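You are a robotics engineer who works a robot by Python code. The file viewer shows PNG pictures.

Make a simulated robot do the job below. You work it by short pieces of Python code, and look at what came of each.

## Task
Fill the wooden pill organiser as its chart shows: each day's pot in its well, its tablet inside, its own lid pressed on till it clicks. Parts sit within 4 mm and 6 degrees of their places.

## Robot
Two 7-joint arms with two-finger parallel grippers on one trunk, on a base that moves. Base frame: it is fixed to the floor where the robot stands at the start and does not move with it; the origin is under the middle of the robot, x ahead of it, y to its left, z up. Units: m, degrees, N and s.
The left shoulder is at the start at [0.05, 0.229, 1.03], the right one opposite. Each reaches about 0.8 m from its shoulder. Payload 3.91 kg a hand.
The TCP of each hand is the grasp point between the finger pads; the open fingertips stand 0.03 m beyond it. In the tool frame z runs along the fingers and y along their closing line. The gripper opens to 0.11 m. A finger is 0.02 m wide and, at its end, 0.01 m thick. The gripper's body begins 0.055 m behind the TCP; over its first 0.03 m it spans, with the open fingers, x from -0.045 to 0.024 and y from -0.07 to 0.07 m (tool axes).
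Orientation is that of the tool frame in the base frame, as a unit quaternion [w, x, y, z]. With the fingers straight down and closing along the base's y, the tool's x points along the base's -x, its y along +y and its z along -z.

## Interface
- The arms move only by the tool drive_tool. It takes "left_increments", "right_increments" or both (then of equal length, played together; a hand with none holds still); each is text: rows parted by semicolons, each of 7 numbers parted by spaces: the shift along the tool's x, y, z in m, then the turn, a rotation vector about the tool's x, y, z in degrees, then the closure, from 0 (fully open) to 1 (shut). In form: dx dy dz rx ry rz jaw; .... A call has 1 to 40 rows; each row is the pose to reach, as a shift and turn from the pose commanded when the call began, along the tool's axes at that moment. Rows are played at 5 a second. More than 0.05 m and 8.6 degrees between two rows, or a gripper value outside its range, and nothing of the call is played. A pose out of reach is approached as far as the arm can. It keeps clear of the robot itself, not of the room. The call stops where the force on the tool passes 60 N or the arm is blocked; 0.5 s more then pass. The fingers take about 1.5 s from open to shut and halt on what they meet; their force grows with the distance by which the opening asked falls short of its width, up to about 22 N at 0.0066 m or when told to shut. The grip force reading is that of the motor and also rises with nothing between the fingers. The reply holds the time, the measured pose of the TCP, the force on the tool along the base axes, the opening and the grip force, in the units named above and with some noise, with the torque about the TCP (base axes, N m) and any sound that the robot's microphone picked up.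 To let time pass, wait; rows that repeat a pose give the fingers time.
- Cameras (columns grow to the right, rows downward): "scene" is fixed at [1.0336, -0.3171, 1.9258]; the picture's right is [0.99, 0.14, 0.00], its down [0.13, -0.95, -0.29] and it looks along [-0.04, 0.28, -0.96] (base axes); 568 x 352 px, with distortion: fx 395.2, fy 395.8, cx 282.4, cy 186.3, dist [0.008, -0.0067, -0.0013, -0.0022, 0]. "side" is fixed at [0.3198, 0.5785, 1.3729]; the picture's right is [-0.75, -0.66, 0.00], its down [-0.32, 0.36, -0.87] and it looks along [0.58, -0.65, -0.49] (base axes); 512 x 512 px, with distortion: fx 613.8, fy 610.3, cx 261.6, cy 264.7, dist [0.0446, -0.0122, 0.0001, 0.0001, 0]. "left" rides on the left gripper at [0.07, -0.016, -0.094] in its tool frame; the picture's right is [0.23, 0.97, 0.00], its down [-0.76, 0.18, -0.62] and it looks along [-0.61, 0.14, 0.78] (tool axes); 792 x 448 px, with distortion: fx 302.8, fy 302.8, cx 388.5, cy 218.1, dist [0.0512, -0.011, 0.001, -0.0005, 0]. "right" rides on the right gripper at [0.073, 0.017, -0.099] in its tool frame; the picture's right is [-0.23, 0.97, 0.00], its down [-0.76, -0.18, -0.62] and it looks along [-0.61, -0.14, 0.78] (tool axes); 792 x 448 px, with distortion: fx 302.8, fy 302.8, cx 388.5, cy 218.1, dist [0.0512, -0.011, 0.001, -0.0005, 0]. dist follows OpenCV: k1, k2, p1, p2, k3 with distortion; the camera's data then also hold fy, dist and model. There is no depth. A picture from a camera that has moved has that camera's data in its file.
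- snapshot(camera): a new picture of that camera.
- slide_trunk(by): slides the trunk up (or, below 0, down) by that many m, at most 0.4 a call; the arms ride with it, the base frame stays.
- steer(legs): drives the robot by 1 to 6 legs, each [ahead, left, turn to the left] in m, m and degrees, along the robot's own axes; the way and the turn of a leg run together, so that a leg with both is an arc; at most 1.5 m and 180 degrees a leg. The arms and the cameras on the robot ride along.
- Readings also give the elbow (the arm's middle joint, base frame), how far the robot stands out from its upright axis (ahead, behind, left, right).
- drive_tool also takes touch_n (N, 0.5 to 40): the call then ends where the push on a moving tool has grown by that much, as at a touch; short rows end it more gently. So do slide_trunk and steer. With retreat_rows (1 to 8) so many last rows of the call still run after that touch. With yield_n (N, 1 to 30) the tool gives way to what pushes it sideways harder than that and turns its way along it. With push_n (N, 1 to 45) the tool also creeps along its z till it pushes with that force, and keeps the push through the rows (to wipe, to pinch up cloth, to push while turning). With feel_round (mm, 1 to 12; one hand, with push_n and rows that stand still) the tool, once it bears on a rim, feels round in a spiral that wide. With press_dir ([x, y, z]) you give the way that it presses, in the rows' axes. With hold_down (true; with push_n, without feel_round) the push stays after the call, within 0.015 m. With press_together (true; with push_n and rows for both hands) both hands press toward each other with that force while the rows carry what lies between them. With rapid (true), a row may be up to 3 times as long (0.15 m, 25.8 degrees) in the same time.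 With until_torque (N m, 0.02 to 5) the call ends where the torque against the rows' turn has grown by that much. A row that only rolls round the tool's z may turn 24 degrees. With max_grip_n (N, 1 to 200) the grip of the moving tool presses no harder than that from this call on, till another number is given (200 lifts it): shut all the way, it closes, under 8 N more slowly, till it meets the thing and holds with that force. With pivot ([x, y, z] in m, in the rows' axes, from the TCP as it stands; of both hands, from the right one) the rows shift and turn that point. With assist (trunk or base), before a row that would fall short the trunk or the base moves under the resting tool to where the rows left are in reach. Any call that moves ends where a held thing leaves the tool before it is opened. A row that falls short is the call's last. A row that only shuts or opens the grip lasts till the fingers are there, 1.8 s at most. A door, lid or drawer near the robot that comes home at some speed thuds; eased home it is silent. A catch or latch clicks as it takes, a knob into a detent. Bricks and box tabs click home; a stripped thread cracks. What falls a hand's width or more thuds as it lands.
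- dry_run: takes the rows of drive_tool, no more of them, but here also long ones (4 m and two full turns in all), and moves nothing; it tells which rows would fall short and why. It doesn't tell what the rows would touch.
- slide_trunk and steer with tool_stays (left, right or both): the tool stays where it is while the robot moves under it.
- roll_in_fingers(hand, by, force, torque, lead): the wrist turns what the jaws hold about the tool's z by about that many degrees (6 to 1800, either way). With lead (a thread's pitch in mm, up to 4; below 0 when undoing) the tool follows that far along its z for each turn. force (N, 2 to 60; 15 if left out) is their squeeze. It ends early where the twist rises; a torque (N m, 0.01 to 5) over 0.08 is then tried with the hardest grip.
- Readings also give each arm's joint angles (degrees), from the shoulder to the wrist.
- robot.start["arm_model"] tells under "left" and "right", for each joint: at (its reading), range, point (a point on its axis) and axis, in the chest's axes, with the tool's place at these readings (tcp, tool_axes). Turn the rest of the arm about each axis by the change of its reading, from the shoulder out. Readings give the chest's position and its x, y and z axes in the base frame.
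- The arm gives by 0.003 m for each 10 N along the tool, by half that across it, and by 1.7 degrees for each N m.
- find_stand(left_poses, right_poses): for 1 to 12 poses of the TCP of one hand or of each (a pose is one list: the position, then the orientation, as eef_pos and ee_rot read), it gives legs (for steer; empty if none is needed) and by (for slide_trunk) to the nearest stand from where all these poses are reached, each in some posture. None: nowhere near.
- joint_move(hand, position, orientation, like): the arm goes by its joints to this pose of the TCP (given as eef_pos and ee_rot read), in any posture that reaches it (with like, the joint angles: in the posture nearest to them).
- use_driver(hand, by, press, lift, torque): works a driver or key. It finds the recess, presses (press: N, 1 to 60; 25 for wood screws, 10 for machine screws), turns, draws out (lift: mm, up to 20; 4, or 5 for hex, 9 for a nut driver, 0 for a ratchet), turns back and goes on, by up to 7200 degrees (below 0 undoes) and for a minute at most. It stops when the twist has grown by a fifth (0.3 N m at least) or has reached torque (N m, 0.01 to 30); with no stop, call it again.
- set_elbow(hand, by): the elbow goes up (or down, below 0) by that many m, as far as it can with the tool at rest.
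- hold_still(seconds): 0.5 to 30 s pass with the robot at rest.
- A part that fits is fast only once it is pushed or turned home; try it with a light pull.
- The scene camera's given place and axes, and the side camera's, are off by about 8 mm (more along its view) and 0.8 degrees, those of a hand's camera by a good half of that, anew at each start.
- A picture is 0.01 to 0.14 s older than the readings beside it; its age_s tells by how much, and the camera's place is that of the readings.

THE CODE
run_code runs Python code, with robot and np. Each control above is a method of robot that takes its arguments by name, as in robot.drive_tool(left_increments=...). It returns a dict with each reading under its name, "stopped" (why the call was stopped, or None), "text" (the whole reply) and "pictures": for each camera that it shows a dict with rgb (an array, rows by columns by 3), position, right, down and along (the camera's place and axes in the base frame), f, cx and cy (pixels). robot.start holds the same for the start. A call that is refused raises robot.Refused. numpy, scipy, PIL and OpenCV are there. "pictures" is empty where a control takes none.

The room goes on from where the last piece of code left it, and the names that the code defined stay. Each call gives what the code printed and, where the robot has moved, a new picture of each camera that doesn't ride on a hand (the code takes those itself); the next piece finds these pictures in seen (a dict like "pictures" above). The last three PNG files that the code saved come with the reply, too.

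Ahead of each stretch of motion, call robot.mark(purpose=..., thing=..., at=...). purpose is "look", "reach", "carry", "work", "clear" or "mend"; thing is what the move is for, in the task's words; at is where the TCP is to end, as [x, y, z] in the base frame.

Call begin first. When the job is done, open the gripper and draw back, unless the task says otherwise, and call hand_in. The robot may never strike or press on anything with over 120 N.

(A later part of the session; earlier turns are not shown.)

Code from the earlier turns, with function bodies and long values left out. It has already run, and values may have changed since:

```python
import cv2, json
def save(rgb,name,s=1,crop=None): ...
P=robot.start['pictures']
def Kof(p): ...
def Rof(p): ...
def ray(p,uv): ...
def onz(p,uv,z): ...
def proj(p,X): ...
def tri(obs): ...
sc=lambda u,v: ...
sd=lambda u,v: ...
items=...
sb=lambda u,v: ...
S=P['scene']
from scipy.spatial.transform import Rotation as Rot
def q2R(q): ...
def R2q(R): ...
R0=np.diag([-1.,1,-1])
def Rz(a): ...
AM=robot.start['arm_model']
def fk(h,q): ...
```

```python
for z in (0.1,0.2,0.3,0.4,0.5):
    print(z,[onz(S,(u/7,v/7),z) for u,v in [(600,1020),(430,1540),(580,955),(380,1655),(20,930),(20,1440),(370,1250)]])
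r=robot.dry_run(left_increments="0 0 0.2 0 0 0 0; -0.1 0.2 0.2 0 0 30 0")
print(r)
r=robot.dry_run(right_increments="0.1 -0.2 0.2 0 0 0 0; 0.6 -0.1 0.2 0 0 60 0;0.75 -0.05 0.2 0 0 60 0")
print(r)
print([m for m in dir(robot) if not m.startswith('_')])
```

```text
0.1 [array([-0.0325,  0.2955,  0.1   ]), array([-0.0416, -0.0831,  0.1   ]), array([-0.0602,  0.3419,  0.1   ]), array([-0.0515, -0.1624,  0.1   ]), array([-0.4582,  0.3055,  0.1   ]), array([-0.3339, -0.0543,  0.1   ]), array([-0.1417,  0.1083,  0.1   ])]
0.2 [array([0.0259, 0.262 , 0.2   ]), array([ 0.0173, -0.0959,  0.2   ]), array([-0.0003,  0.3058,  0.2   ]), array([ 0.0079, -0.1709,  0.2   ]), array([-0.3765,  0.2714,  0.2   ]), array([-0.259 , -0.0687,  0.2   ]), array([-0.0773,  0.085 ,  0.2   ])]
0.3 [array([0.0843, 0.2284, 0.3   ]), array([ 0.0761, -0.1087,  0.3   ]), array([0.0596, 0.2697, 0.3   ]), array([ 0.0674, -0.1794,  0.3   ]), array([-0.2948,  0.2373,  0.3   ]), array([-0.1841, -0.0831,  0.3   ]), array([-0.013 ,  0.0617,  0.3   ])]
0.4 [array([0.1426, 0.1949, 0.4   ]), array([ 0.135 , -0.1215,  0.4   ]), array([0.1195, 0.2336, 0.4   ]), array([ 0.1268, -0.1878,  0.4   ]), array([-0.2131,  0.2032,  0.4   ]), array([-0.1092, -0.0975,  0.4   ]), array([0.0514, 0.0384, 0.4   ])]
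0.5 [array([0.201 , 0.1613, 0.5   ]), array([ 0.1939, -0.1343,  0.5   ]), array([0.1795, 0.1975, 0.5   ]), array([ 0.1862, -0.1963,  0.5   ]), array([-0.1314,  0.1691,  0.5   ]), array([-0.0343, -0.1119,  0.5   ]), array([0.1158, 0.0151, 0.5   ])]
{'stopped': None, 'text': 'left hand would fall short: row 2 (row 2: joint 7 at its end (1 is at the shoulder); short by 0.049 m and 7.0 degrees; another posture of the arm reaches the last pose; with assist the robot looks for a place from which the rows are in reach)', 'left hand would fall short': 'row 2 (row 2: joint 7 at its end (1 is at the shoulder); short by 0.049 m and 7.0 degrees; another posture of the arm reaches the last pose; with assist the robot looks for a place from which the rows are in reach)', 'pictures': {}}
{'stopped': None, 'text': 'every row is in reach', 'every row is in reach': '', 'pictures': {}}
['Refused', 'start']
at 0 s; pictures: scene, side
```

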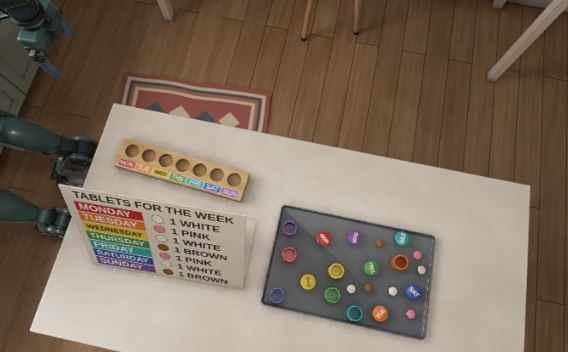

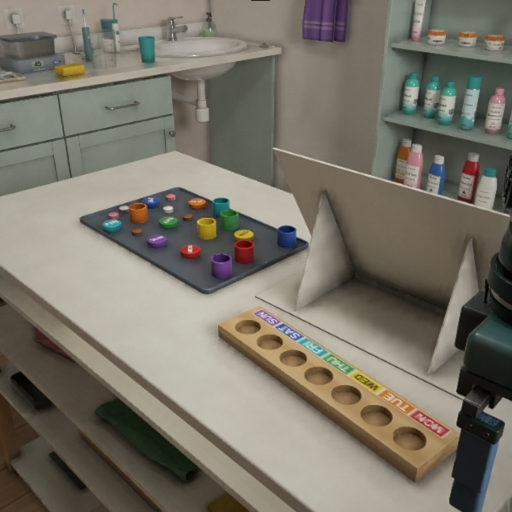

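```python
LIM=np.array(AM['left']['range'])
def swivel_set(sh,heading,tcp,side=1,n=72):
    # elbow candidates (natural branch); returns list of (elbow_world,q1,q2,wristangle)
    w=np.array(tcp)+[0,0,0.19]; d=w-sh; L=np.linalg.norm(d); a,b=0.3106,0.3011
    if L>0.608: return L,[]
    u=d/L; x=(a*a-b*b+L*L)/(2*L); r=np.sqrt(max(a*a-x*x,0))
    dn=np.array([0,0,-1.]);dn-=u*(dn@u);dn/=np.linalg.norm(dn); out=np.cross(u,dn)*side
    res=[]
    for ph in np.linspace(0,np.pi,37):
        e=sh+u*x+r*(np.cos(ph)*dn+np.sin(ph)*out)
        v=Rz(-heading)@(e-sh)/a
        q2=np.degrees(np.arcsin(side*v[1]));q1=np.degrees(np.arctan2(v[0],-v[2]))
        f=(w-e)/b; q6=np.degrees(np.arccos(-f[2]))
        if -62<q1<165 and q2>-20 and q6<113: res.append((round(np.degrees(ph)),e,q1,q2,q6))
    return L,res
T={'MON':[.541,.056,.86],'WED':[.643,.04,.86],'THU':[.694,.033,.86],'SUN':[.848,.01,.86],'potSAT':[1.018,-.293,.85],'potSUN':[1.026,-.112,.85],'potFRI':[1.225,-.312,.85],'potTUE':[1.337,-.165,.85],'p2':[1.38,-.295,.835],'p1':[1.389,-.135,.835],'w3':[1.403,-.174,.835],'lidFRI':[1.343,-.096,.838],'lidMON':[1.126,-.125,.838]}
for hd,shy,dz in [(-169,.19,.12),(-169,.19,.16),(-162,.215,.12)]:
    sh=np.array([1.09,shy,1.03+dz]);print(hd,sh)
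    for k,t in T.items():
        L,res=swivel_set(sh,hd,t)
        print(' ',k,round(L,3),[(r[0],r[1].round(2).tolist(),round(r[2]),round(r[3])) for r in (res[0],res[-1])] if res else None)
```

```text
-169 [1.09 0.19 1.15]
  MON 0.574 [(0, [0.83, 0.13, 0.99], 60, 2), (180, [0.79, 0.12, 1.2], 100, 3)]
  WED 0.482 [(30, [0.92, 0.03, 0.94], 43, 23), (180, [0.82, 0.1, 1.28], 116, 7)]
  THU 0.438 [(40, [0.97, -0.0, 0.94], 36, 33), (180, [0.84, 0.09, 1.31], 121, 9)]
  SUN 0.318 [(50, [1.12, -0.03, 0.94], 3, 47), (180, [0.9, 0.05, 1.35], 132, 20)]
  potSAT 0.501 [(5, [1.07, -0.02, 0.92], 14, 41), (180, [1.05, -0.1, 1.27], 140, 61)]
  potSUN 0.328 [(50, [1.26, 0.04, 0.94], -33, 34), (180, [1.04, -0.05, 1.34], 152, 48)]
  potFRI 0.531 [(0, [1.15, -0.04, 0.95], -5, 49), (75, [1.3, -0.02, 1.06], -60, 52)]
  potTUE 0.446 [(35, [1.29, 0.11, 0.93], -39, 22), (65, [1.36, 0.13, 1.01], -61, 20)]
  p2 0.579 [(0, [1.23, -0.04, 0.99], -29, 54), (65, [1.31, -0.0, 1.05], -60, 48)]
  p1 0.459 [(25, [1.27, 0.12, 0.91], -35, 20), (65, [1.36, 0.16, 1.0], -61, 14)]
  w3 0.496 [(0, [1.22, 0.04, 0.91], -23, 34), (65, [1.36, 0.12, 1.01], -62, 22)]
  lidFRI 0.401 [(40, [1.3, 0.18, 0.92], -41, 9), (65, [1.36, 0.2, 0.99], -60, 7)]
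  lidMON 0.34 [(45, [1.28, 0.11, 0.92], -36, 22), (75, [1.35, 0.08, 1.02], -62, 31)]
-169 [1.09 0.19 1.19]
  MON 0.582 [(0, [0.83, 0.13, 1.03], 58, 2), (180, [0.79, 0.12, 1.21], 94, 3)]
  WED 0.492 [(0, [0.91, 0.13, 0.94], 37, 5), (180, [0.81, 0.1, 1.29], 109, 7)]
  THU 0.448 [(25, [0.97, 0.05, 0.94], 29, 22), (180, [0.83, 0.09, 1.32], 114, 10)]
  SUN 0.333 [(40, [1.13, 0.01, 0.94], -1, 36), (180, [0.88, 0.03, 1.35], 123, 22)]
  potSAT 0.511 [(0, [1.06, -0.01, 0.95], 16, 37), (180, [1.05, -0.11, 1.27], 130, 65)]
  potSUN 0.343 [(35, [1.22, 0.09, 0.92], -22, 23), (180, [1.03, -0.08, 1.34], 144, 54)]
  potFRI 0.541 [(0, [1.15, -0.03, 0.98], -4, 46), (85, [1.3, -0.03, 1.1], -61, 54)]
  potTUE 0.458 [(10, [1.21, 0.08, 0.92], -20, 25), (70, [1.36, 0.14, 1.05], -61, 20)]
  p2 0.589 [(0, [1.23, -0.04, 1.03], -29, 53), (80, [1.31, -0.01, 1.09], -61, 50)]
  p1 0.471 [(0, [1.2, 0.07, 0.92], -17, 26), (70, [1.36, 0.16, 1.04], -61, 14)]
  w3 0.508 [(0, [1.21, 0.05, 0.94], -21, 32), (70, [1.36, 0.12, 1.05], -61, 22)]
  lidFRI 0.415 [(20, [1.22, 0.15, 0.91], -24, 11), (70, [1.36, 0.2, 1.04], -60, 7)]
  lidMON 0.356 [(30, [1.22, 0.14, 0.91], -23, 14), (75, [1.34, 0.08, 1.05], -58, 30)]
-162 [1.09  0.215 1.15 ]
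  MON 0.58 [(0, [0.83, 0.14, 1.0], 62, -2), (180, [0.79, 0.13, 1.19], 98, -2)]
  WED 0.49 [(25, [0.92, 0.07, 0.94], 44, 17), (180, [0.83, 0.11, 1.28], 114, 3)]
  THU 0.447 [(40, [0.97, 0.01, 0.94], 40, 30), (180, [0.84, 0.1, 1.3], 119, 6)]
  SUN 0.333 [(50, [1.13, -0.01, 0.94], 9, 47), (180, [0.9, 0.06, 1.34], 130, 17)]
  potSAT 0.525 [(0, [1.06, -0.01, 0.94], 26, 41), (180, [1.05, -0.08, 1.25], 127, 59)]
  potSUN 0.351 [(45, [1.24, 0.06, 0.92], -23, 38), (180, [1.04, -0.03, 1.33], 146, 45)]
  potFRI 0.555 [(0, [1.15, -0.03, 0.97], 5, 54), (180, [1.17, -0.08, 1.22], 165, 76)]
  potTUE 0.466 [(30, [1.28, 0.11, 0.93], -33, 31), (65, [1.36, 0.13, 1.01], -59, 31)]
  p2 0.6 [(0, [1.23, -0.03, 1.03], -25, 64), (90, [1.29, -0.01, 1.09], -62, 64)]
  p1 0.477 [(15, [1.25, 0.1, 0.91], -26, 30), (65, [1.36, 0.16, 1.01], -60, 25)]
  w3 0.515 [(0, [1.22, 0.05, 0.93], -19, 40), (65, [1.36, 0.12, 1.02], -60, 33)]
  lidFRI 0.419 [(35, [1.29, 0.18, 0.91], -36, 18), (65, [1.36, 0.2, 1.0], -59, 18)]
  lidMON 0.363 [(45, [1.28, 0.11, 0.92], -33, 30), (180, [1.12, -0.04, 1.32], 162, 55)]
at 0 s; pictures: none, as the robot has not moved
```

```python
LOG=[]
def brief(r):
    for k in ('stopped','time_s','left_eef_pos','left_ee_rot','left_contact_force','left_wrist_torque','left_grip_width','left_gripper_force','left_joint angles','left_elbow','robot x, y, heading','chest position','stands out'):
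        if k in r: print(k,r[k],end=' | ')
    print()
    known=set(robot.start.keys())
    for k in r:
        if k not in known: print('  ++',k,r[k])
robot.mark(purpose='reach',thing='pots on the tray',at=[0.74,0.15,1.19])
r=robot.slide_trunk(by=0.14); brief(r)
r=robot.steer(legs=[[0.0,0.42,-25]]); print(r['text'])
s=robot.snapshot(camera='left'); print(s.keys()); LOG.append(s)
save(s['pictures']['left']['rgb'],'a.png',1.5)
```

```text
stopped None | time_s 2.3 | left_eef_pos [0.4027, 0.2043, 1.1894] | left_ee_rot [-0.001, -0.002, 1.0, 0.001] | left_contact_force [-0.3, 0.3, 0.0] | left_wrist_torque [0.02, 0.02, 0.01] | left_grip_width 0.1103 | left_gripper_force 0.1 | left_joint angles [107.7, 45.5, -73.2, 102.9, -69.6, 115.0, -116.1] | left_elbow [0.2684, 0.4349, 1.2499] | robot x, y, heading [0.0028, -0.0034, 0.2] | chest position [0.0009, 0.0002, 1.1701] | stands out [0.449, 0.295, 0.505, 0.544] | 
time_s: 6.5
left_eef_pos: [0.5373, 0.4189, 1.1899]
left_ee_rot: [0.0, 0.209, 0.978, 0.0]
left_contact_force: [1.0, 0.9, -0.9]
left_wrist_torque: [0.0, -0.02, -0.02]
left_grip_width: 0.1103
left_gripper_force: 0.1
left_joint angles: [107.7, 45.5, -73.2, 102.9, -69.6, 115.1, -116.1]
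left_elbow: [0.5101, 0.689, 1.2502]
right_eef_pos: [0.1778, -0.1632, 1.1942]
right_ee_rot: [0.0, 0.209, 0.978, -0.001]
right_contact_force: [-0.6, 0.4, 0.3]
right_wrist_torque: [-0.01, -0.01, 0.0]
right_grip_width: 0.1098
right_gripper_force: 0.1
right_joint angles: [108.1, -9.5, 67.6, 101.0, 66.2, 110.0, 80.6]
right_elbow: [0.3147, 0.0792, 1.2756]
trunk travel left (down, up): [-0.391, 0.112]
robot x, y, heading: [0.0876, 0.4011, -24.3]
stands out: [0.449, 0.295, 0.505, 0.545]
chest position: [0.0855, 0.3976, 1.1714]
chest axes: [[0.9124, -0.4092, 0.0], [0.4092, 0.9124, 0.0001], [-0.0001, -0.0001, 1.0]]
dict_keys(['stopped', 'text', 'taken', 'pictures'])
at 6 s; pictures: scene, side, a.png
```

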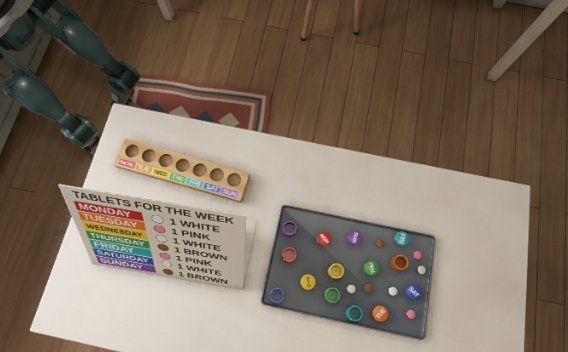

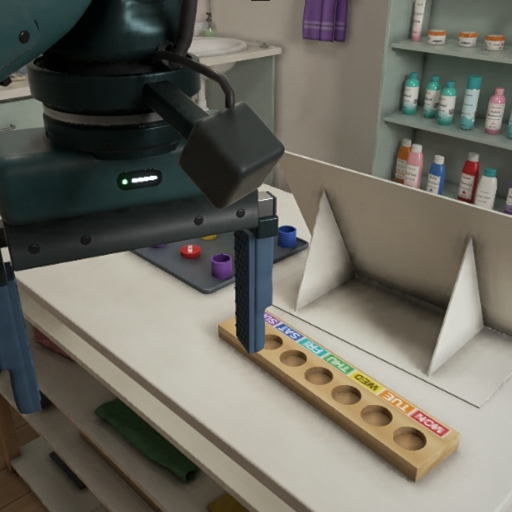

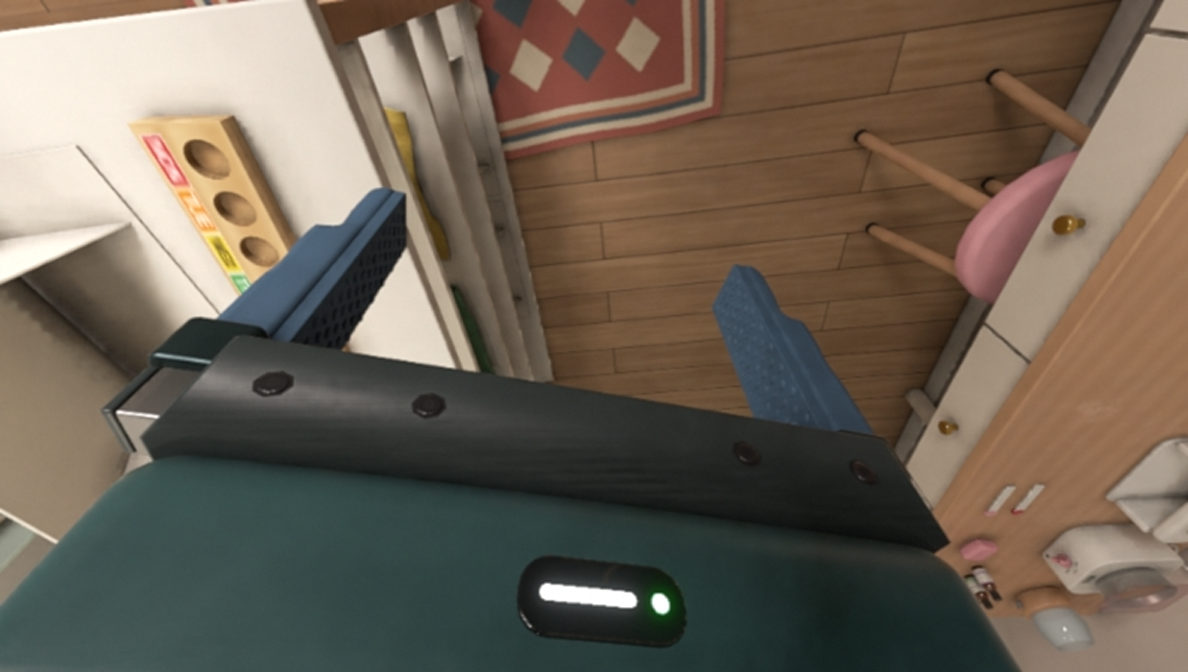

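```python
L0=P['left'];L1=LOG[0]['pictures']['left']
f=lambda u,v:(u/1.5,v/1.5)
print('knob',tri([(L0,f(985,489)),(L1,f(1067,223))]))
print('stool foot',tri([(L0,f(822,308)),(L1,f(861,137))]))
print('stool seat', onz(L1,f(957,250),0.45))
print('MON well',tri([(S,sb(460,153)),(P['side'],(409,438)),(L1,f(206,158))]), onz(L1,f(206,158),0.83))
print('edge',[onz(L1,f(*uv),0.805) for uv in [(308,5),(400,230),(458,365)]])
print('shelf low',[onz(L1,f(*uv),0.08) for uv in [(478,20),(550,378)]])
S1=seen['scene']
for z in (0.3,0.4,0.5,0.6):
    print(z,[ (Rz(24.2)@(onz(S1,uv,z)-[0.0855,0.3976,0])) for uv in [(122,80),(80,133),(139,76),(72,143),(134,92),(95,142)]])
def legs_for(start,wps):
    out=[];x,y,h=start
    for X,Y,H in wps:
        th=np.radians(H-h);c=Rz(-(h+H)/2)@np.array([X-x,Y-y,0]);k=1 if abs(th)<1e-6 else (th/2)/np.sin(th/2)
        out.append([float(c[0]*k),float(c[1]*k),float(H-h)]);x,y,h=X,Y,H
    return out
def sim(start,legs):
    x,y,h=start;tr=[]
    for a,l,t in legs:
        for i in range(20):
            d=Rz(h+t/40)@np.array([a,l,0])/20;x+=d[0];y+=d[1];h+=t/20;tr.append((x,y,h))
    return tr
st=(0.0855,0.3976,-24.2)
lg=legs_for(st,[(0.38,0.59,-68),(0.72,0.59,-120),(1.09,0.50,-169)]);print(lg)
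for x,y,h in sim(st,lg)[::4]:
    cs=[Rz(h)@np.array([a,b,0])+[x,y,0] for a in(.29,-.295) for b in (.21,-.21)]
    print(round(x,2),round(y,2),round(h),'table',round(min(max(c[1]-(0.21-0.074*(c[0]-0.43)),0.42-c[0]) for c in cs),3),'desk',round(min(1.12-0.078*(c[0]-0.163)-c[1] for c in cs),3))
save(S1['rgb'],'a.png',6,(0,0,170,180))
```

```text
knob (array([0.883 , 1.0351, 0.6801]), [np.float64(0.00017523696052710276), np.float64(0.00017523696052713456)])
stool foot (array([0.9619, 1.071 , 0.0308]), [np.float64(0.00030727356463364187), np.float64(0.00030727356463344503)])
stool seat [1.0653 1.0839 0.45  ]
MON well (array([0.5433, 0.0549, 0.8403]), [np.float64(0.007462830057976154), np.float64(0.0059272831267663285), np.float64(0.004095102703255263)]) [0.5492 0.0441 0.83  ]
edge [array([0.4559, 0.1955, 0.805 ]), array([0.6631, 0.179 , 0.805 ]), array([0.8775, 0.1679, 0.805 ])]
shelf low [array([0.5281, 0.185 , 0.08  ]), array([1.6269, 0.0821, 0.08  ])]
0.3 [array([-0.0023,  0.188 ,  0.3   ]), array([ 0.0074, -0.1212,  0.3   ]), array([0.0512, 0.2466, 0.3   ]), array([ 0.0089, -0.1769,  0.3   ]), array([0.0832, 0.1681, 0.3   ]), array([ 0.0913, -0.1195,  0.3   ])]
0.4 [array([0.0691, 0.1602, 0.4   ]), array([ 0.0782, -0.13  ,  0.4   ]), array([0.1193, 0.2153, 0.4   ]), array([ 0.0796, -0.1822,  0.4   ]), array([0.1493, 0.1416, 0.4   ]), array([ 0.1569, -0.1283,  0.4   ])]
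0.5 [array([0.1404, 0.1325, 0.5   ]), array([ 0.1489, -0.1387,  0.5   ]), array([0.1873, 0.1839, 0.5   ]), array([ 0.1503, -0.1875,  0.5   ]), array([0.2154, 0.1151, 0.5   ]), array([ 0.2225, -0.1371,  0.5   ])]
0.6 [array([0.2118, 0.1047, 0.6   ]), array([ 0.2197, -0.1474,  0.6   ]), array([0.2554, 0.1525, 0.6   ]), array([ 0.2209, -0.1928,  0.6   ]), array([0.2815, 0.0885, 0.6   ]), array([ 0.2881, -0.146 ,  0.6   ])]
[[0.06719711608450268, 0.3541740292440117, -43.8], [-0.024551169776909406, 0.351098085191454, -52.0], [-0.2567113993683554, 0.297102093123977, -49.0]]
0.1 0.41 -26 table 0.157 desk 0.407
0.14 0.47 -35 table 0.16 desk 0.323
0.2 0.51 -44 table 0.157 desk 0.254
0.26 0.55 -53 table 0.15 desk 0.202
0.33 0.58 -61 table 0.138 desk 0.168
0.4 0.6 -71 table 0.126 desk 0.149
0.46 0.62 -81 table 0.119 desk 0.14
0.53 0.63 -91 table 0.126 desk 0.156
0.6 0.63 -102 table 0.112 desk 0.14
0.67 0.61 -112 table 0.076 desk 0.124
0.74 0.59 -122 table 0.05 desk 0.122
0.82 0.6 -132 table 0.058 desk 0.108
0.9 0.59 -142 table 0.063 desk 0.118
0.97 0.57 -152 table 0.064 desk 0.152
1.04 0.53 -162 table 0.063 desk 0.209
at 6 s; pictures: a.png
```

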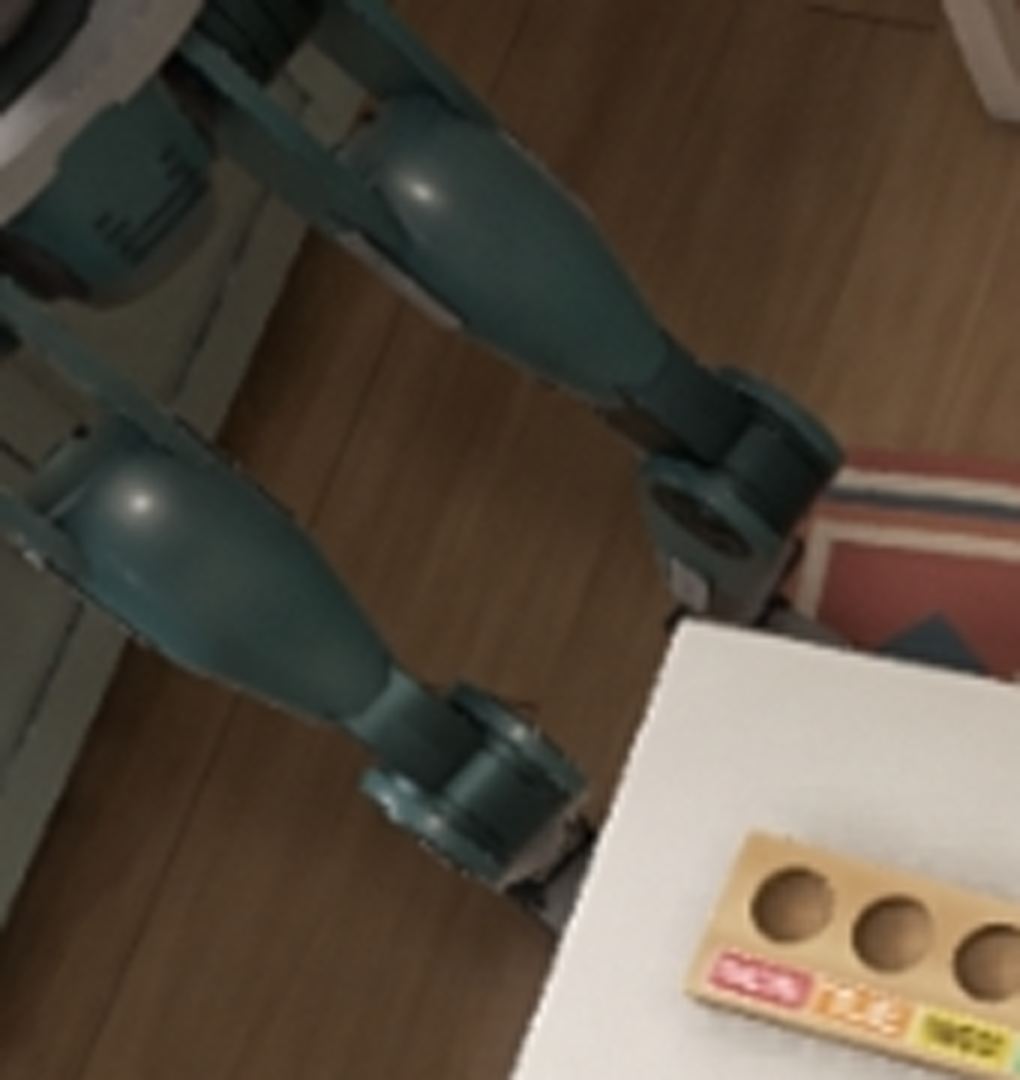

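```python
lg=legs_for(st,[(0.38,0.585,-68),(0.72,0.59,-120),(1.09,0.49,-167)])
r=robot.steer(legs=lg); brief(r); print(r['chest axes'],r['right_eef_pos'])
def snap(tag=''):
    s=robot.snapshot(camera='left'); p=s['pictures']['left']; p['tag']=tag; LOG.append(p); return p
LOG=[L0,L1]
p=snap('stand0'); save(p['rgb'],'a.png',1.5)
```

```text
stopped None | time_s 16.4 | left_eef_pos [0.7387, 0.2065, 1.1903] | left_ee_rot [0.0, 0.994, 0.106, 0.0] | left_contact_force [-0.4, 0.7, 1.0] | left_wrist_torque [-0.01, -0.01, 0.02] | left_grip_width 0.1103 | left_gripper_force 0.1 | left_joint angles [107.7, 45.5, -73.2, 102.9, -69.6, 115.1, -116.1] | left_elbow [0.9203, 0.0074, 1.2495] | robot x, y, heading [1.087, 0.4889, -168.0] | chest position [1.0896, 0.4887, 1.171] | stands out [0.449, 0.295, 0.505, 0.545] | 
[[-0.9776, -0.2103, 0.0003], [0.2103, -0.9776, 0.0], [0.0003, 0.0001, 1.0]] [0.6827, 0.888, 1.1944]
at 16 s; pictures: scene, side, a.png
```

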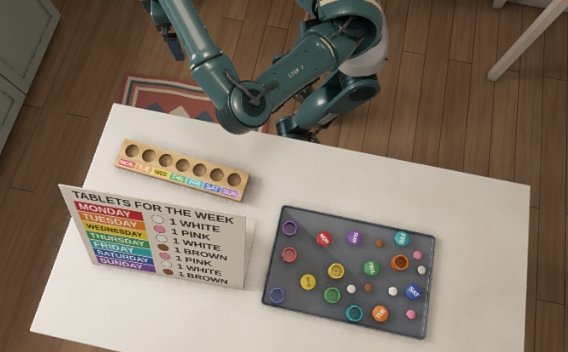

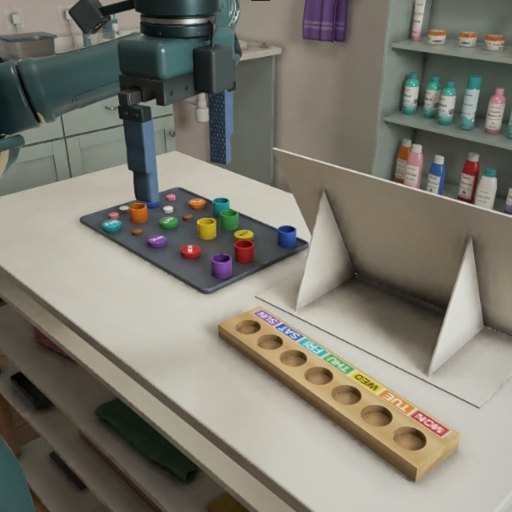

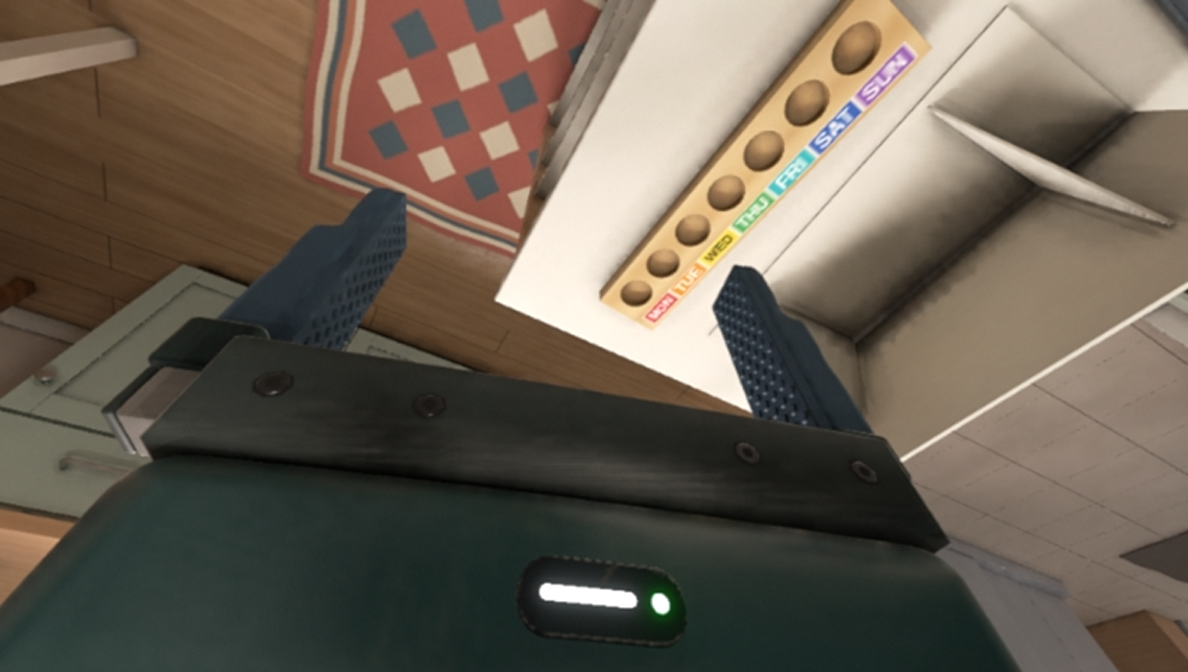

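```python
S2=seen['scene']
save(S2['rgb'],'a.png',6,(200,0,400,170))
for z in (0.1,0.47,0.8):
    print(z,[onz(S2,uv,z) for uv in [(277,128),(290,138),(310,135),(330,125),(380,92),(385,60)]])
# probing how close find_stand will let the robot stand
for p_ in ([1.09,-0.36,.84],[1.09,-0.38,.84],[1.09,-0.40,.84],[1.09,-0.43,.84]):
    r=robot.find_stand(left_poses=[p_+R2q(Rz(90)@R0)]); print(p_,r['legs'],r['by'])
r=robot.find_stand(left_poses=[[1.38,-.295,.835]+R2q(Rz(90)@R0),[.541,.056,.86]+R2q(R0)]); print(r['legs'],r['by'])
```

```text
0.1 [array([0.891 , 0.5208, 0.1   ]), array([0.9629, 0.4758, 0.1   ]), array([1.0602, 0.5056, 0.1   ]), array([1.154 , 0.5737, 0.1   ]), array([1.3921, 0.7948, 0.1   ]), array([1.4058, 0.989 , 0.1   ])]
0.47 [array([0.9199, 0.351 , 0.47  ]), array([0.9773, 0.3151, 0.47  ]), array([1.0548, 0.3389, 0.47  ]), array([1.1296, 0.3932, 0.47  ]), array([1.3194, 0.5695, 0.47  ]), array([1.3304, 0.7243, 0.47  ])]
0.8 [array([0.9456, 0.1995, 0.8   ]), array([0.99  , 0.1718, 0.8   ]), array([1.05  , 0.1902, 0.8   ]), array([1.1078, 0.2322, 0.8   ]), array([1.2546, 0.3685, 0.8   ]), array([1.2631, 0.4883, 0.8   ])]
[1.09, -0.36, 0.84] None None
[1.09, -0.38, 0.84] None None
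[1.09, -0.4, 0.84] None None
[1.09, -0.43, 0.84] None None
None None
at 16 s; pictures: scene, side, a.png
```

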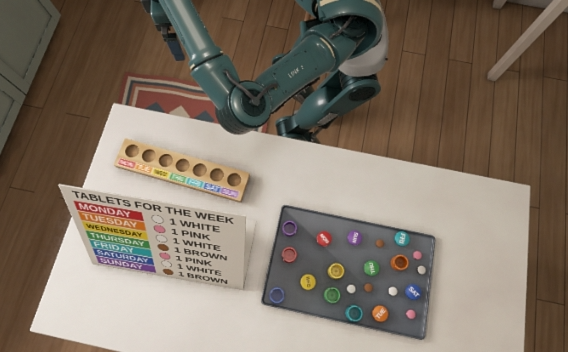

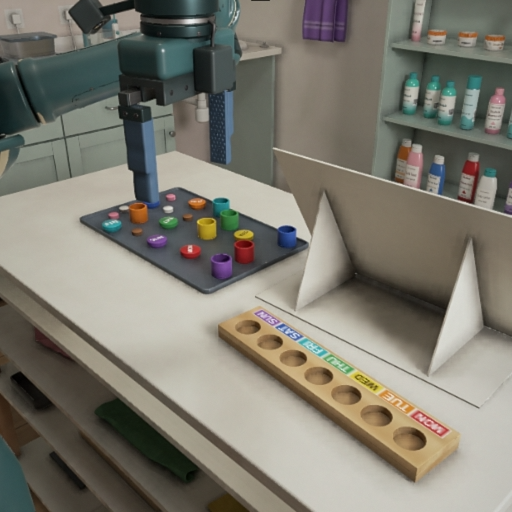

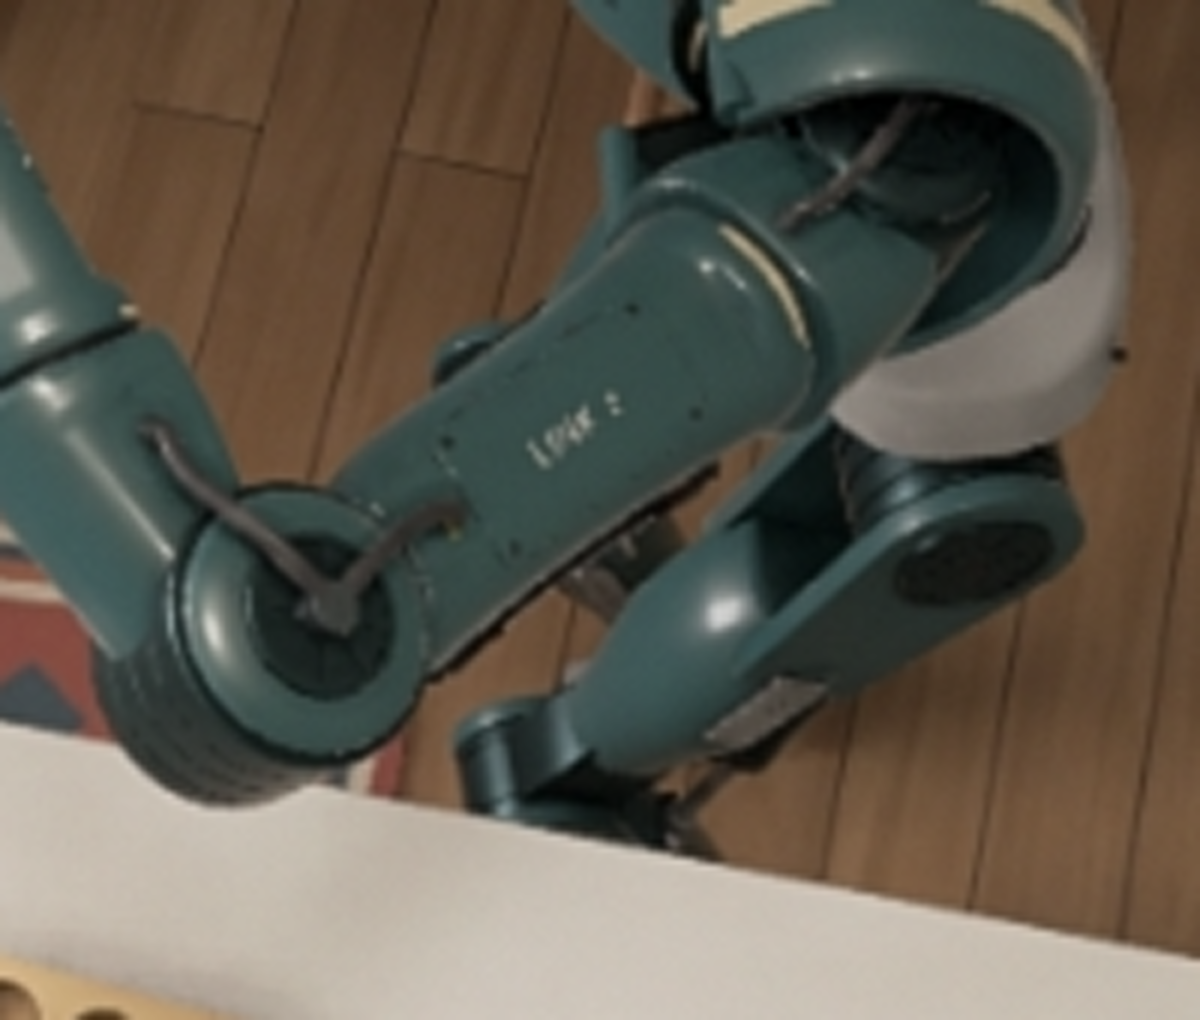

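```python
lg=legs_for((1.0896,0.4887,-167.9),[(1.095,0.430,-169)])
r=robot.steer(legs=lg); brief(r); print(r['chest axes'])
CUR=r
p=snap('stand1'); save(p['rgb'],'a.png',2)
print({k:v for k,v in p.items() if k!='rgb'})
```

```text
stopped None | time_s 17.9 | left_eef_pos [0.7381, 0.1539, 1.1896] | left_ee_rot [-0.001, 0.995, 0.097, 0.0] | left_contact_force [0.5, -0.2, 0.2] | left_wrist_torque [0.01, 0.0, -0.02] | left_grip_width 0.1103 | left_gripper_force 0.0 | left_joint angles [107.7, 45.5, -73.2, 102.9, -69.6, 115.1, -116.1] | left_elbow [0.9146, -0.0462, 1.2449] | robot x, y, heading [1.0962, 0.4339, -168.7] | chest position [1.0954, 0.4311, 1.1705] | stands out [0.449, 0.295, 0.505, 0.544] | 
[[-0.9813, -0.1923, 0.0], [0.1923, -0.9813, -0.0003], [0.0001, -0.0003, 1.0]]
{'position': array([0.8025, 0.1837, 1.2839]), 'right': array([ 0.4115, -0.9115,  0.0013]), 'down': array([-0.7133, -0.3211,  0.623 ]), 'along': array([-0.5673, -0.2573, -0.7823]), 'f': 302.8, 'cx': 388.5, 'cy': 218.1, 'fy': 302.8, 'dist': array([ 0.0512, -0.011 ,  0.001 , -0.0005,  0.    ]), 'model': 'radial', 'age_s': 0.116, 'tag': 'stand1'}
at 18 s; pictures: scene, side, a.png
```

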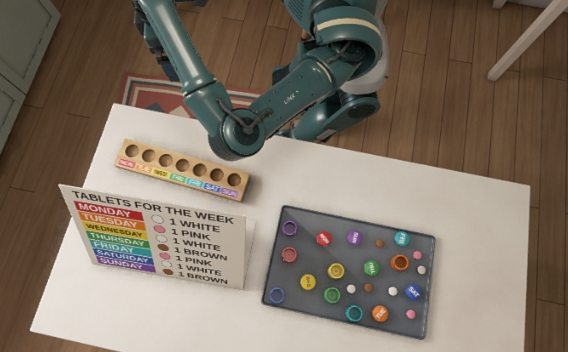

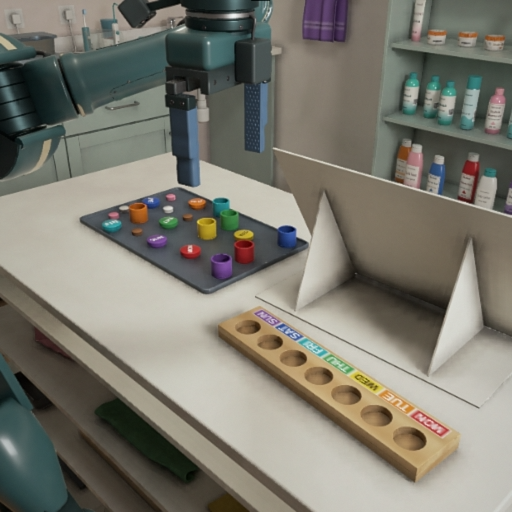

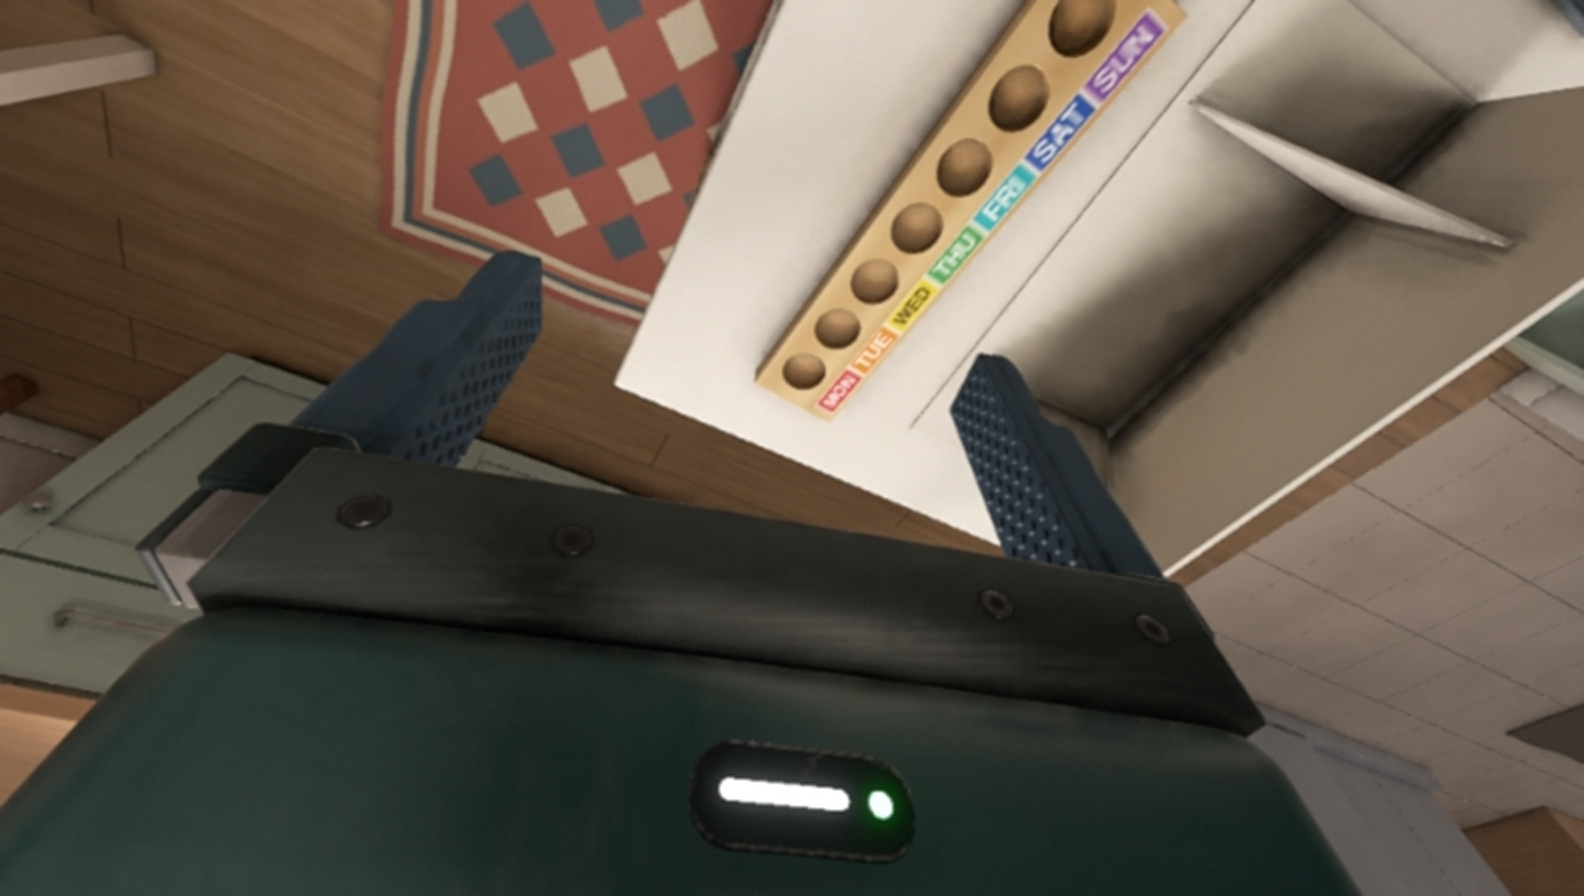

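```python
from scipy.interpolate import CubicSpline, PchipInterpolator
def Rphi(phi): return Rz(phi-180)@R0
def phi_of(R,near):
    a=np.degrees(np.arctan2(R[1,0],R[0,0])); return a+360*np.round((near-a)/360)
ST={'p':np.array(CUR['left_eef_pos'],float),'R':q2R(CUR['left_ee_rot']),'phi':11.1,'jaw':0.0}
ST['R']=Rphi(11.1)
def jaw_of(w): return float(np.clip(1-w/0.11,0,1))
def densify(wps,n=400):
    # wps rows: x y z phi jaw ; smooth curve through them
    W=np.array(wps,float)
    d=np.maximum(np.linalg.norm(np.diff(W[:,:3],axis=0),axis=1),1e-4)
    d=np.maximum(d,np.abs(np.diff(W[:,3]))*0.002)
    s=np.r_[0,np.cumsum(d)]
    return PchipInterpolator(s,W,axis=0)(np.linspace(0,s[-1],n))
def timed(wps,v=0.042,w=8.0,v0=0.012,v1=0.008,acc=0.012):
    D=densify(wps)
    ds=np.maximum(np.linalg.norm(np.diff(D[:,:3],axis=0),axis=1),np.abs(np.diff(D[:,3]))*v/w)+1e-9
    s=np.r_[0,np.cumsum(ds)];L=s[-1];m=(s[1:]+s[:-1])/2
    vel=np.minimum(v,np.minimum(np.sqrt(v0**2+2*acc*m),np.sqrt(v1**2+2*acc*(L-m))))
    t=np.r_[0,np.cumsum(ds/vel)];n=max(1,int(np.ceil(t[-1])))
    tt=np.linspace(0,t[-1],n+1)[1:]
    return np.array([np.interp(tt,t,D[:,i]) for i in range(5)]).T
def rows_txt(poses,st=None):
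    st=st or ST;out=[]
    for x,y,z,phi,j in poses:
        d=st['R'].T@(np.array([x,y,z])-st['p']);rv=Rot.from_matrix(st['R'].T@Rphi(phi)).as_rotvec(degrees=True)
        out.append(' '.join('%.5f'%a for a in d)+' '+' '.join('%.3f'%a for a in rv)+' %.4f'%np.clip(j,0,1))
    return '; '.join(out)
def here(): return [*ST['p'],ST['phi'],ST['jaw']]
# chart as a plane quad, hand as points
CH=np.array([[0.924,-0.289,0.805],[0.926,-0.138,1.062],[0.494,-0.127,1.062],[0.498,-0.281,0.805]])
def chart_pts():
    a=np.linspace(0,1,45)[:,None,None];b=np.linspace(0,1,32)[None,:,None]
    return ((1-a)*((1-b)*CH[0]+b*CH[1])+a*((1-b)*CH[3]+b*CH[2])).reshape(-1,3)
from scipy.spatial import cKDTree
CT=cKDTree(chart_pts())
def box(x0,x1,y0,y1,z0,z1,n=5): return np.stack(np.meshgrid(np.linspace(x0,x1,n),np.linspace(y0,y1,n+2),np.linspace(z0,z1,n)),-1).reshape(-1,3)
cyl=np.array([[0.05*np.cos(a),0.05*np.sin(a),z] for a in np.linspace(0,6.28,16) for z in np.linspace(-0.24,-0.1,8)])
HP=np.vstack([box(-.045,.024,-.07,.07,-.11,-.055),box(.05,.10,-.042,.01,-.125,-.072),box(-.01,.01,-.045,.045,-.055,.03),cyl])
def clear(poses): return min(CT.query(HP@Rphi(q[3]).T+q[:3])[0].min() for q in np.array(poses))
def dry(poses): return robot.dry_run(left_increments=rows_txt(poses))['text']
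J=jaw_of(0.058)
A=[0.985,-0.085,1.12,110,J]
pl=timed([here(),[0.86,0.0,1.17,60,J/2],A]);print(len(pl),clear(pl),dry(pl))
B=[1.035,-0.184,0.92,135,J]
pl2=timed([A,[1.04,-0.14,1.03,128,J],B]);print(len(pl2),clear(pl2))
base=[[0.86,0.0,1.17,60,J/2],A,[1.04,-0.14,1.03,128,J],B]
print(dry(base+[[1.035,-.184,.85,135,J],[1.04,-.16,.9,135,J],[0.98,-0.04,.91,150,J],[.85,.02,.91,171.5,J],[.545,.05,.90,171.5,J],[.545,.05,.855,171.5,J]]))
for nm,t in {'p2':[1.38,-.295,.835],'p1':[1.389,-.135,.835],'w3':[1.403,-.174,.835],'lidFRI':[1.343,-.096,.838],'potFRI':[1.225,-.312,.85],'lidTUE':[1.298,-.304,.838]}.items():
    for phi in (180,240):
        print(nm,phi,dry(base+[[t[0],t[1],.9,phi,J],t+[phi,J]]))
```

```text
15 0.04455676930674634 left hand would fall short: row 9, 10, 11, 12, 13, 14, 15 (row 9: joint 1, 6 at its end (1 is at the shoulder); short by 0.025 m and 7.0 degrees; another posture of the arm reaches the last pose; with assist the robot looks for a place from which the rows are in reach)
8 0.009940509050501192
left hand would fall short: row 2, 3, 4, 5, 6, 7 (row 2: joint 1, 6 at its end (1 is at the shoulder); short by 0.138 m and 43.0 degrees; another posture of the arm reaches the last pose; with assist the robot looks for a place from which the rows are in reach)
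p2 180 left hand would fall short: row 2, 3, 4, 5, 6 (row 2: joint 1, 6 at its end (1 is at the shoulder); short by 0.138 m and 43.0 degrees; another posture of the arm reaches the last pose; with assist the robot looks for a place from which the rows are in reach)
p2 240 left hand would fall short: row 2, 3, 4, 5, 6 (row 2: joint 1, 6 at its end (1 is at the shoulder); short by 0.138 m and 43.0 degrees; another posture of the arm reaches the last pose; with assist the robot looks for a place from which the rows are in reach)
p1 180 left hand would fall short: row 2, 3, 4, 5, 6 (row 2: joint 1, 6 at its end (1 is at the shoulder); short by 0.138 m and 43.0 degrees; another posture of the arm reaches the last pose; with assist the robot looks for a place from which the rows are in reach)
p1 240 left hand would fall short: row 2, 3, 4, 5, 6 (row 2: joint 1, 6 at its end (1 is at the shoulder); short by 0.138 m and 43.0 degrees; another posture of the arm reaches the last pose; with assist the robot looks for a place from which the rows are in reach)
w3 180 left hand would fall short: row 2, 3, 4, 5, 6 (row 2: joint 1, 6 at its end (1 is at the shoulder); short by 0.138 m and 43.0 degrees; another posture of the arm reaches the last pose; with assist the robot looks for a place from which the rows are in reach)
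w3 240 left hand would fall short: row 2, 3, 4, 5, 6 (row 2: joint 1, 6 at its end (1 is at the shoulder); short by 0.138 m and 43.0 degrees; another posture of the arm reaches the last pose; with assist the robot looks for a place from which the rows are in reach)
lidFRI 180 left hand would fall short: row 2, 3, 4, 5, 6 (row 2: joint 1, 6 at its end (1 is at the shoulder); short by 0.138 m and 43.0 degrees; another posture of the arm reaches the last pose; with assist the robot looks for a place from which the rows are in reach)
lidFRI 240 left hand would fall short: row 2, 3, 4, 5, 6 (row 2: joint 1, 6 at its end (1 is at the shoulder); short by 0.138 m and 43.0 degrees; another posture of the arm reaches the last pose; with assist the robot looks for a place from which the rows are in reach)
potFRI 180 left hand would fall short: row 2, 3, 4, 5, 6 (row 2: joint 1, 6 at its end (1 is at the shoulder); short by 0.138 m and 43.0 degrees; another posture of the arm reaches the last pose; with assist the robot looks for a place from which the rows are in reach)
potFRI 240 left hand would fall short: row 2, 3, 4, 5 (row 2: joint 1, 6 at its end (1 is at the shoulder); short by 0.138 m and 43.0 degrees; another posture of the arm reaches the last pose; with assist the robot looks for a place from which the rows are in reach)
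lidTUE 180 left hand would fall short: row 2, 3, 4, 5, 6 (row 2: joint 1, 6 at its end (1 is at the shoulder); short by 0.138 m and 43.0 degrees; another posture of the arm reaches the last pose; with assist the robot looks for a place from which the rows are in reach)
lidTUE 240 left hand would fall short: row 2, 3, 4, 5 (row 2: joint 1, 6 at its end (1 is at the shoulder); short by 0.138 m and 43.0 degrees; another posture of the arm reaches the last pose; with assist the robot looks for a place from which the rows are in reach)
at 18 s; pictures: scene, side
```

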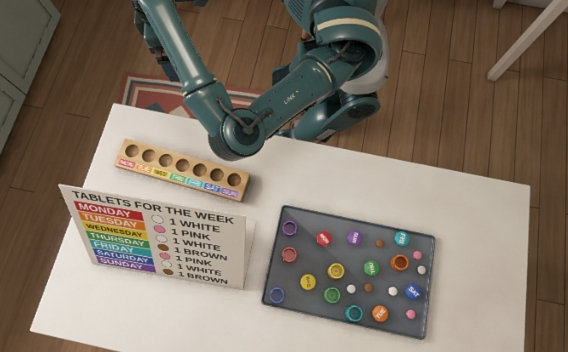

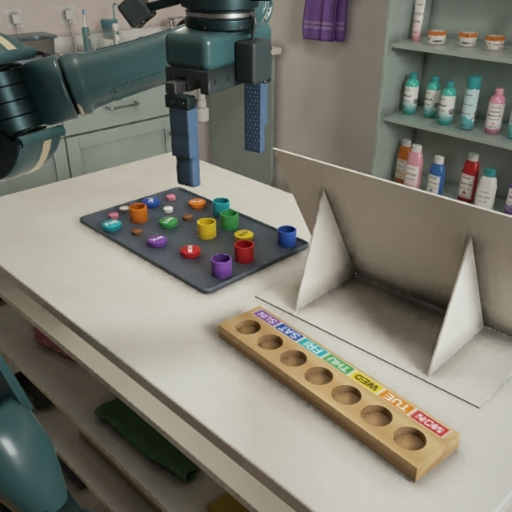

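```python
for nm,t in {'MON':(1.035,-.184),'SUN':(1.026,-.112),'SAT':(1.018,-.293)}.items():
    print(nm,[(ph,round(clear([[*t,z,ph,0] for z in (.845,.87,.9)]),3)) for ph in range(60,380,20)])
base=[[0.78,0.09,1.03,60,J],[0.86,0.03,.95,90,J],[0.99,-0.04,.93,100,J],[1.045,-0.12,.92,100,J],[1.035,-.184,.9,100,J]]
pl=timed([here()]+base);print(len(pl),clear(pl),dry(pl))
print(dry(base+[[1.035,-.184,.85,100,J],[1.045,-.14,.9,100,J],[0.98,-0.03,.91,130,J],[.85,.02,.91,171.5,J],[.545,.05,.90,171.5,J],[.545,.05,.855,171.5,J]]))
for nm,t in {'p2':[1.38,-.295,.835],'p1':[1.389,-.135,.835],'w3':[1.403,-.174,.835],'lidFRI':[1.343,-.096,.838],'potFRI':[1.225,-.312,.85],'lidTUE':[1.298,-.304,.838]}.items():
    for phi in (180,240):
        print(nm,phi,dry(base+[[1.1,-.18,.9,140,J],[t[0],t[1],.9,phi,J],t+[phi,J]]))
```

```text
MON [(60, np.float64(0.027)), (80, np.float64(0.033)), (100, np.float64(0.037)), (120, np.float64(0.037)), (140, np.float64(0.009)), (160, np.float64(0.003)), (180, np.float64(0.01)), (200, np.float64(0.013)), (220, np.float64(0.031)), (240, np.float64(0.037)), (260, np.float64(0.037)), (280, np.float64(0.036)), (300, np.float64(0.027)), (320, np.float64(0.031)), (340, np.float64(0.044)), (360, np.float64(0.061))]
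SUN [(60, np.float64(0.049)), (80, np.float64(0.032)), (100, np.float64(0.039)), (120, np.float64(0.043)), (140, np.float64(0.04)), (160, np.float64(0.033)), (180, np.float64(0.005)), (200, np.float64(0.011)), (220, np.float64(0.017)), (240, np.float64(0.042)), (260, np.float64(0.047)), (280, np.float64(0.04)), (300, np.float64(0.044)), (320, np.float64(0.035)), (340, np.float64(0.035)), (360, np.float64(0.053))]
SAT [(60, np.float64(0.04)), (80, np.float64(0.035)), (100, np.float64(0.034)), (120, np.float64(0.008)), (140, np.float64(0.015)), (160, np.float64(0.023)), (180, np.float64(0.052)), (200, np.float64(0.047)), (220, np.float64(0.035)), (240, np.float64(0.04)), (260, np.float64(0.032)), (280, np.float64(0.029)), (300, np.float64(0.049)), (320, np.float64(0.061)), (340, np.float64(0.062)), (360, np.float64(0.048))]
20 0.036687140950422595 every row is in reach
every row is in reach
p2 180 every row is in reach
p2 240 left hand would fall short: row 7 (row 7: joint 7 at its end (1 is at the shoulder); short by 0.208 m and 180.0 degrees; another posture of the arm reaches the last pose; with assist the robot looks for a place from which the rows are in reach)
p1 180 every row is in reach
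p1 240 left hand would fall short: row 7, 8 (row 7: joint 2, 7 at its end (1 is at the shoulder); short by 0.197 m and 176.0 degrees; another posture of the arm reaches the last pose; with assist the robot looks for a place from which the rows are in reach)
w3 180 every row is in reach
w3 240 left hand would fall short: row 7, 8 (row 7: joint 7 at its end (1 is at the shoulder); short by 0.205 m and 178.0 degrees; another posture of the arm reaches the last pose; with assist the robot looks for a place from which the rows are in reach)
lidFRI 180 every row is in reach
lidFRI 240 left hand would fall short: row 7, 8 (row 7: joint 2, 7 at its end (1 is at the shoulder); short by 0.17 m and 172.0 degrees; another posture of the arm reaches the last pose; with assist the robot looks for a place from which the rows are in reach)
potFRI 180 every row is in reach
potFRI 240 left hand would fall short: row 7, 8 (row 7: joint 7 at its end (1 is at the shoulder); short by 0.121 m and 174.0 degrees; another posture of the arm reaches the last pose; with assist the robot looks for a place from which the rows are in reach)
lidTUE 180 every row is in reach
lidTUE 240 left hand would fall short: row 7, 8 (row 7: joint 7 at its end (1 is at the shoulder); short by 0.158 m and 177.0 degrees; another posture of the arm reaches the last pose; with assist the robot looks for a place from which the rows are in reach)
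at 18 s; pictures: scene, side
```

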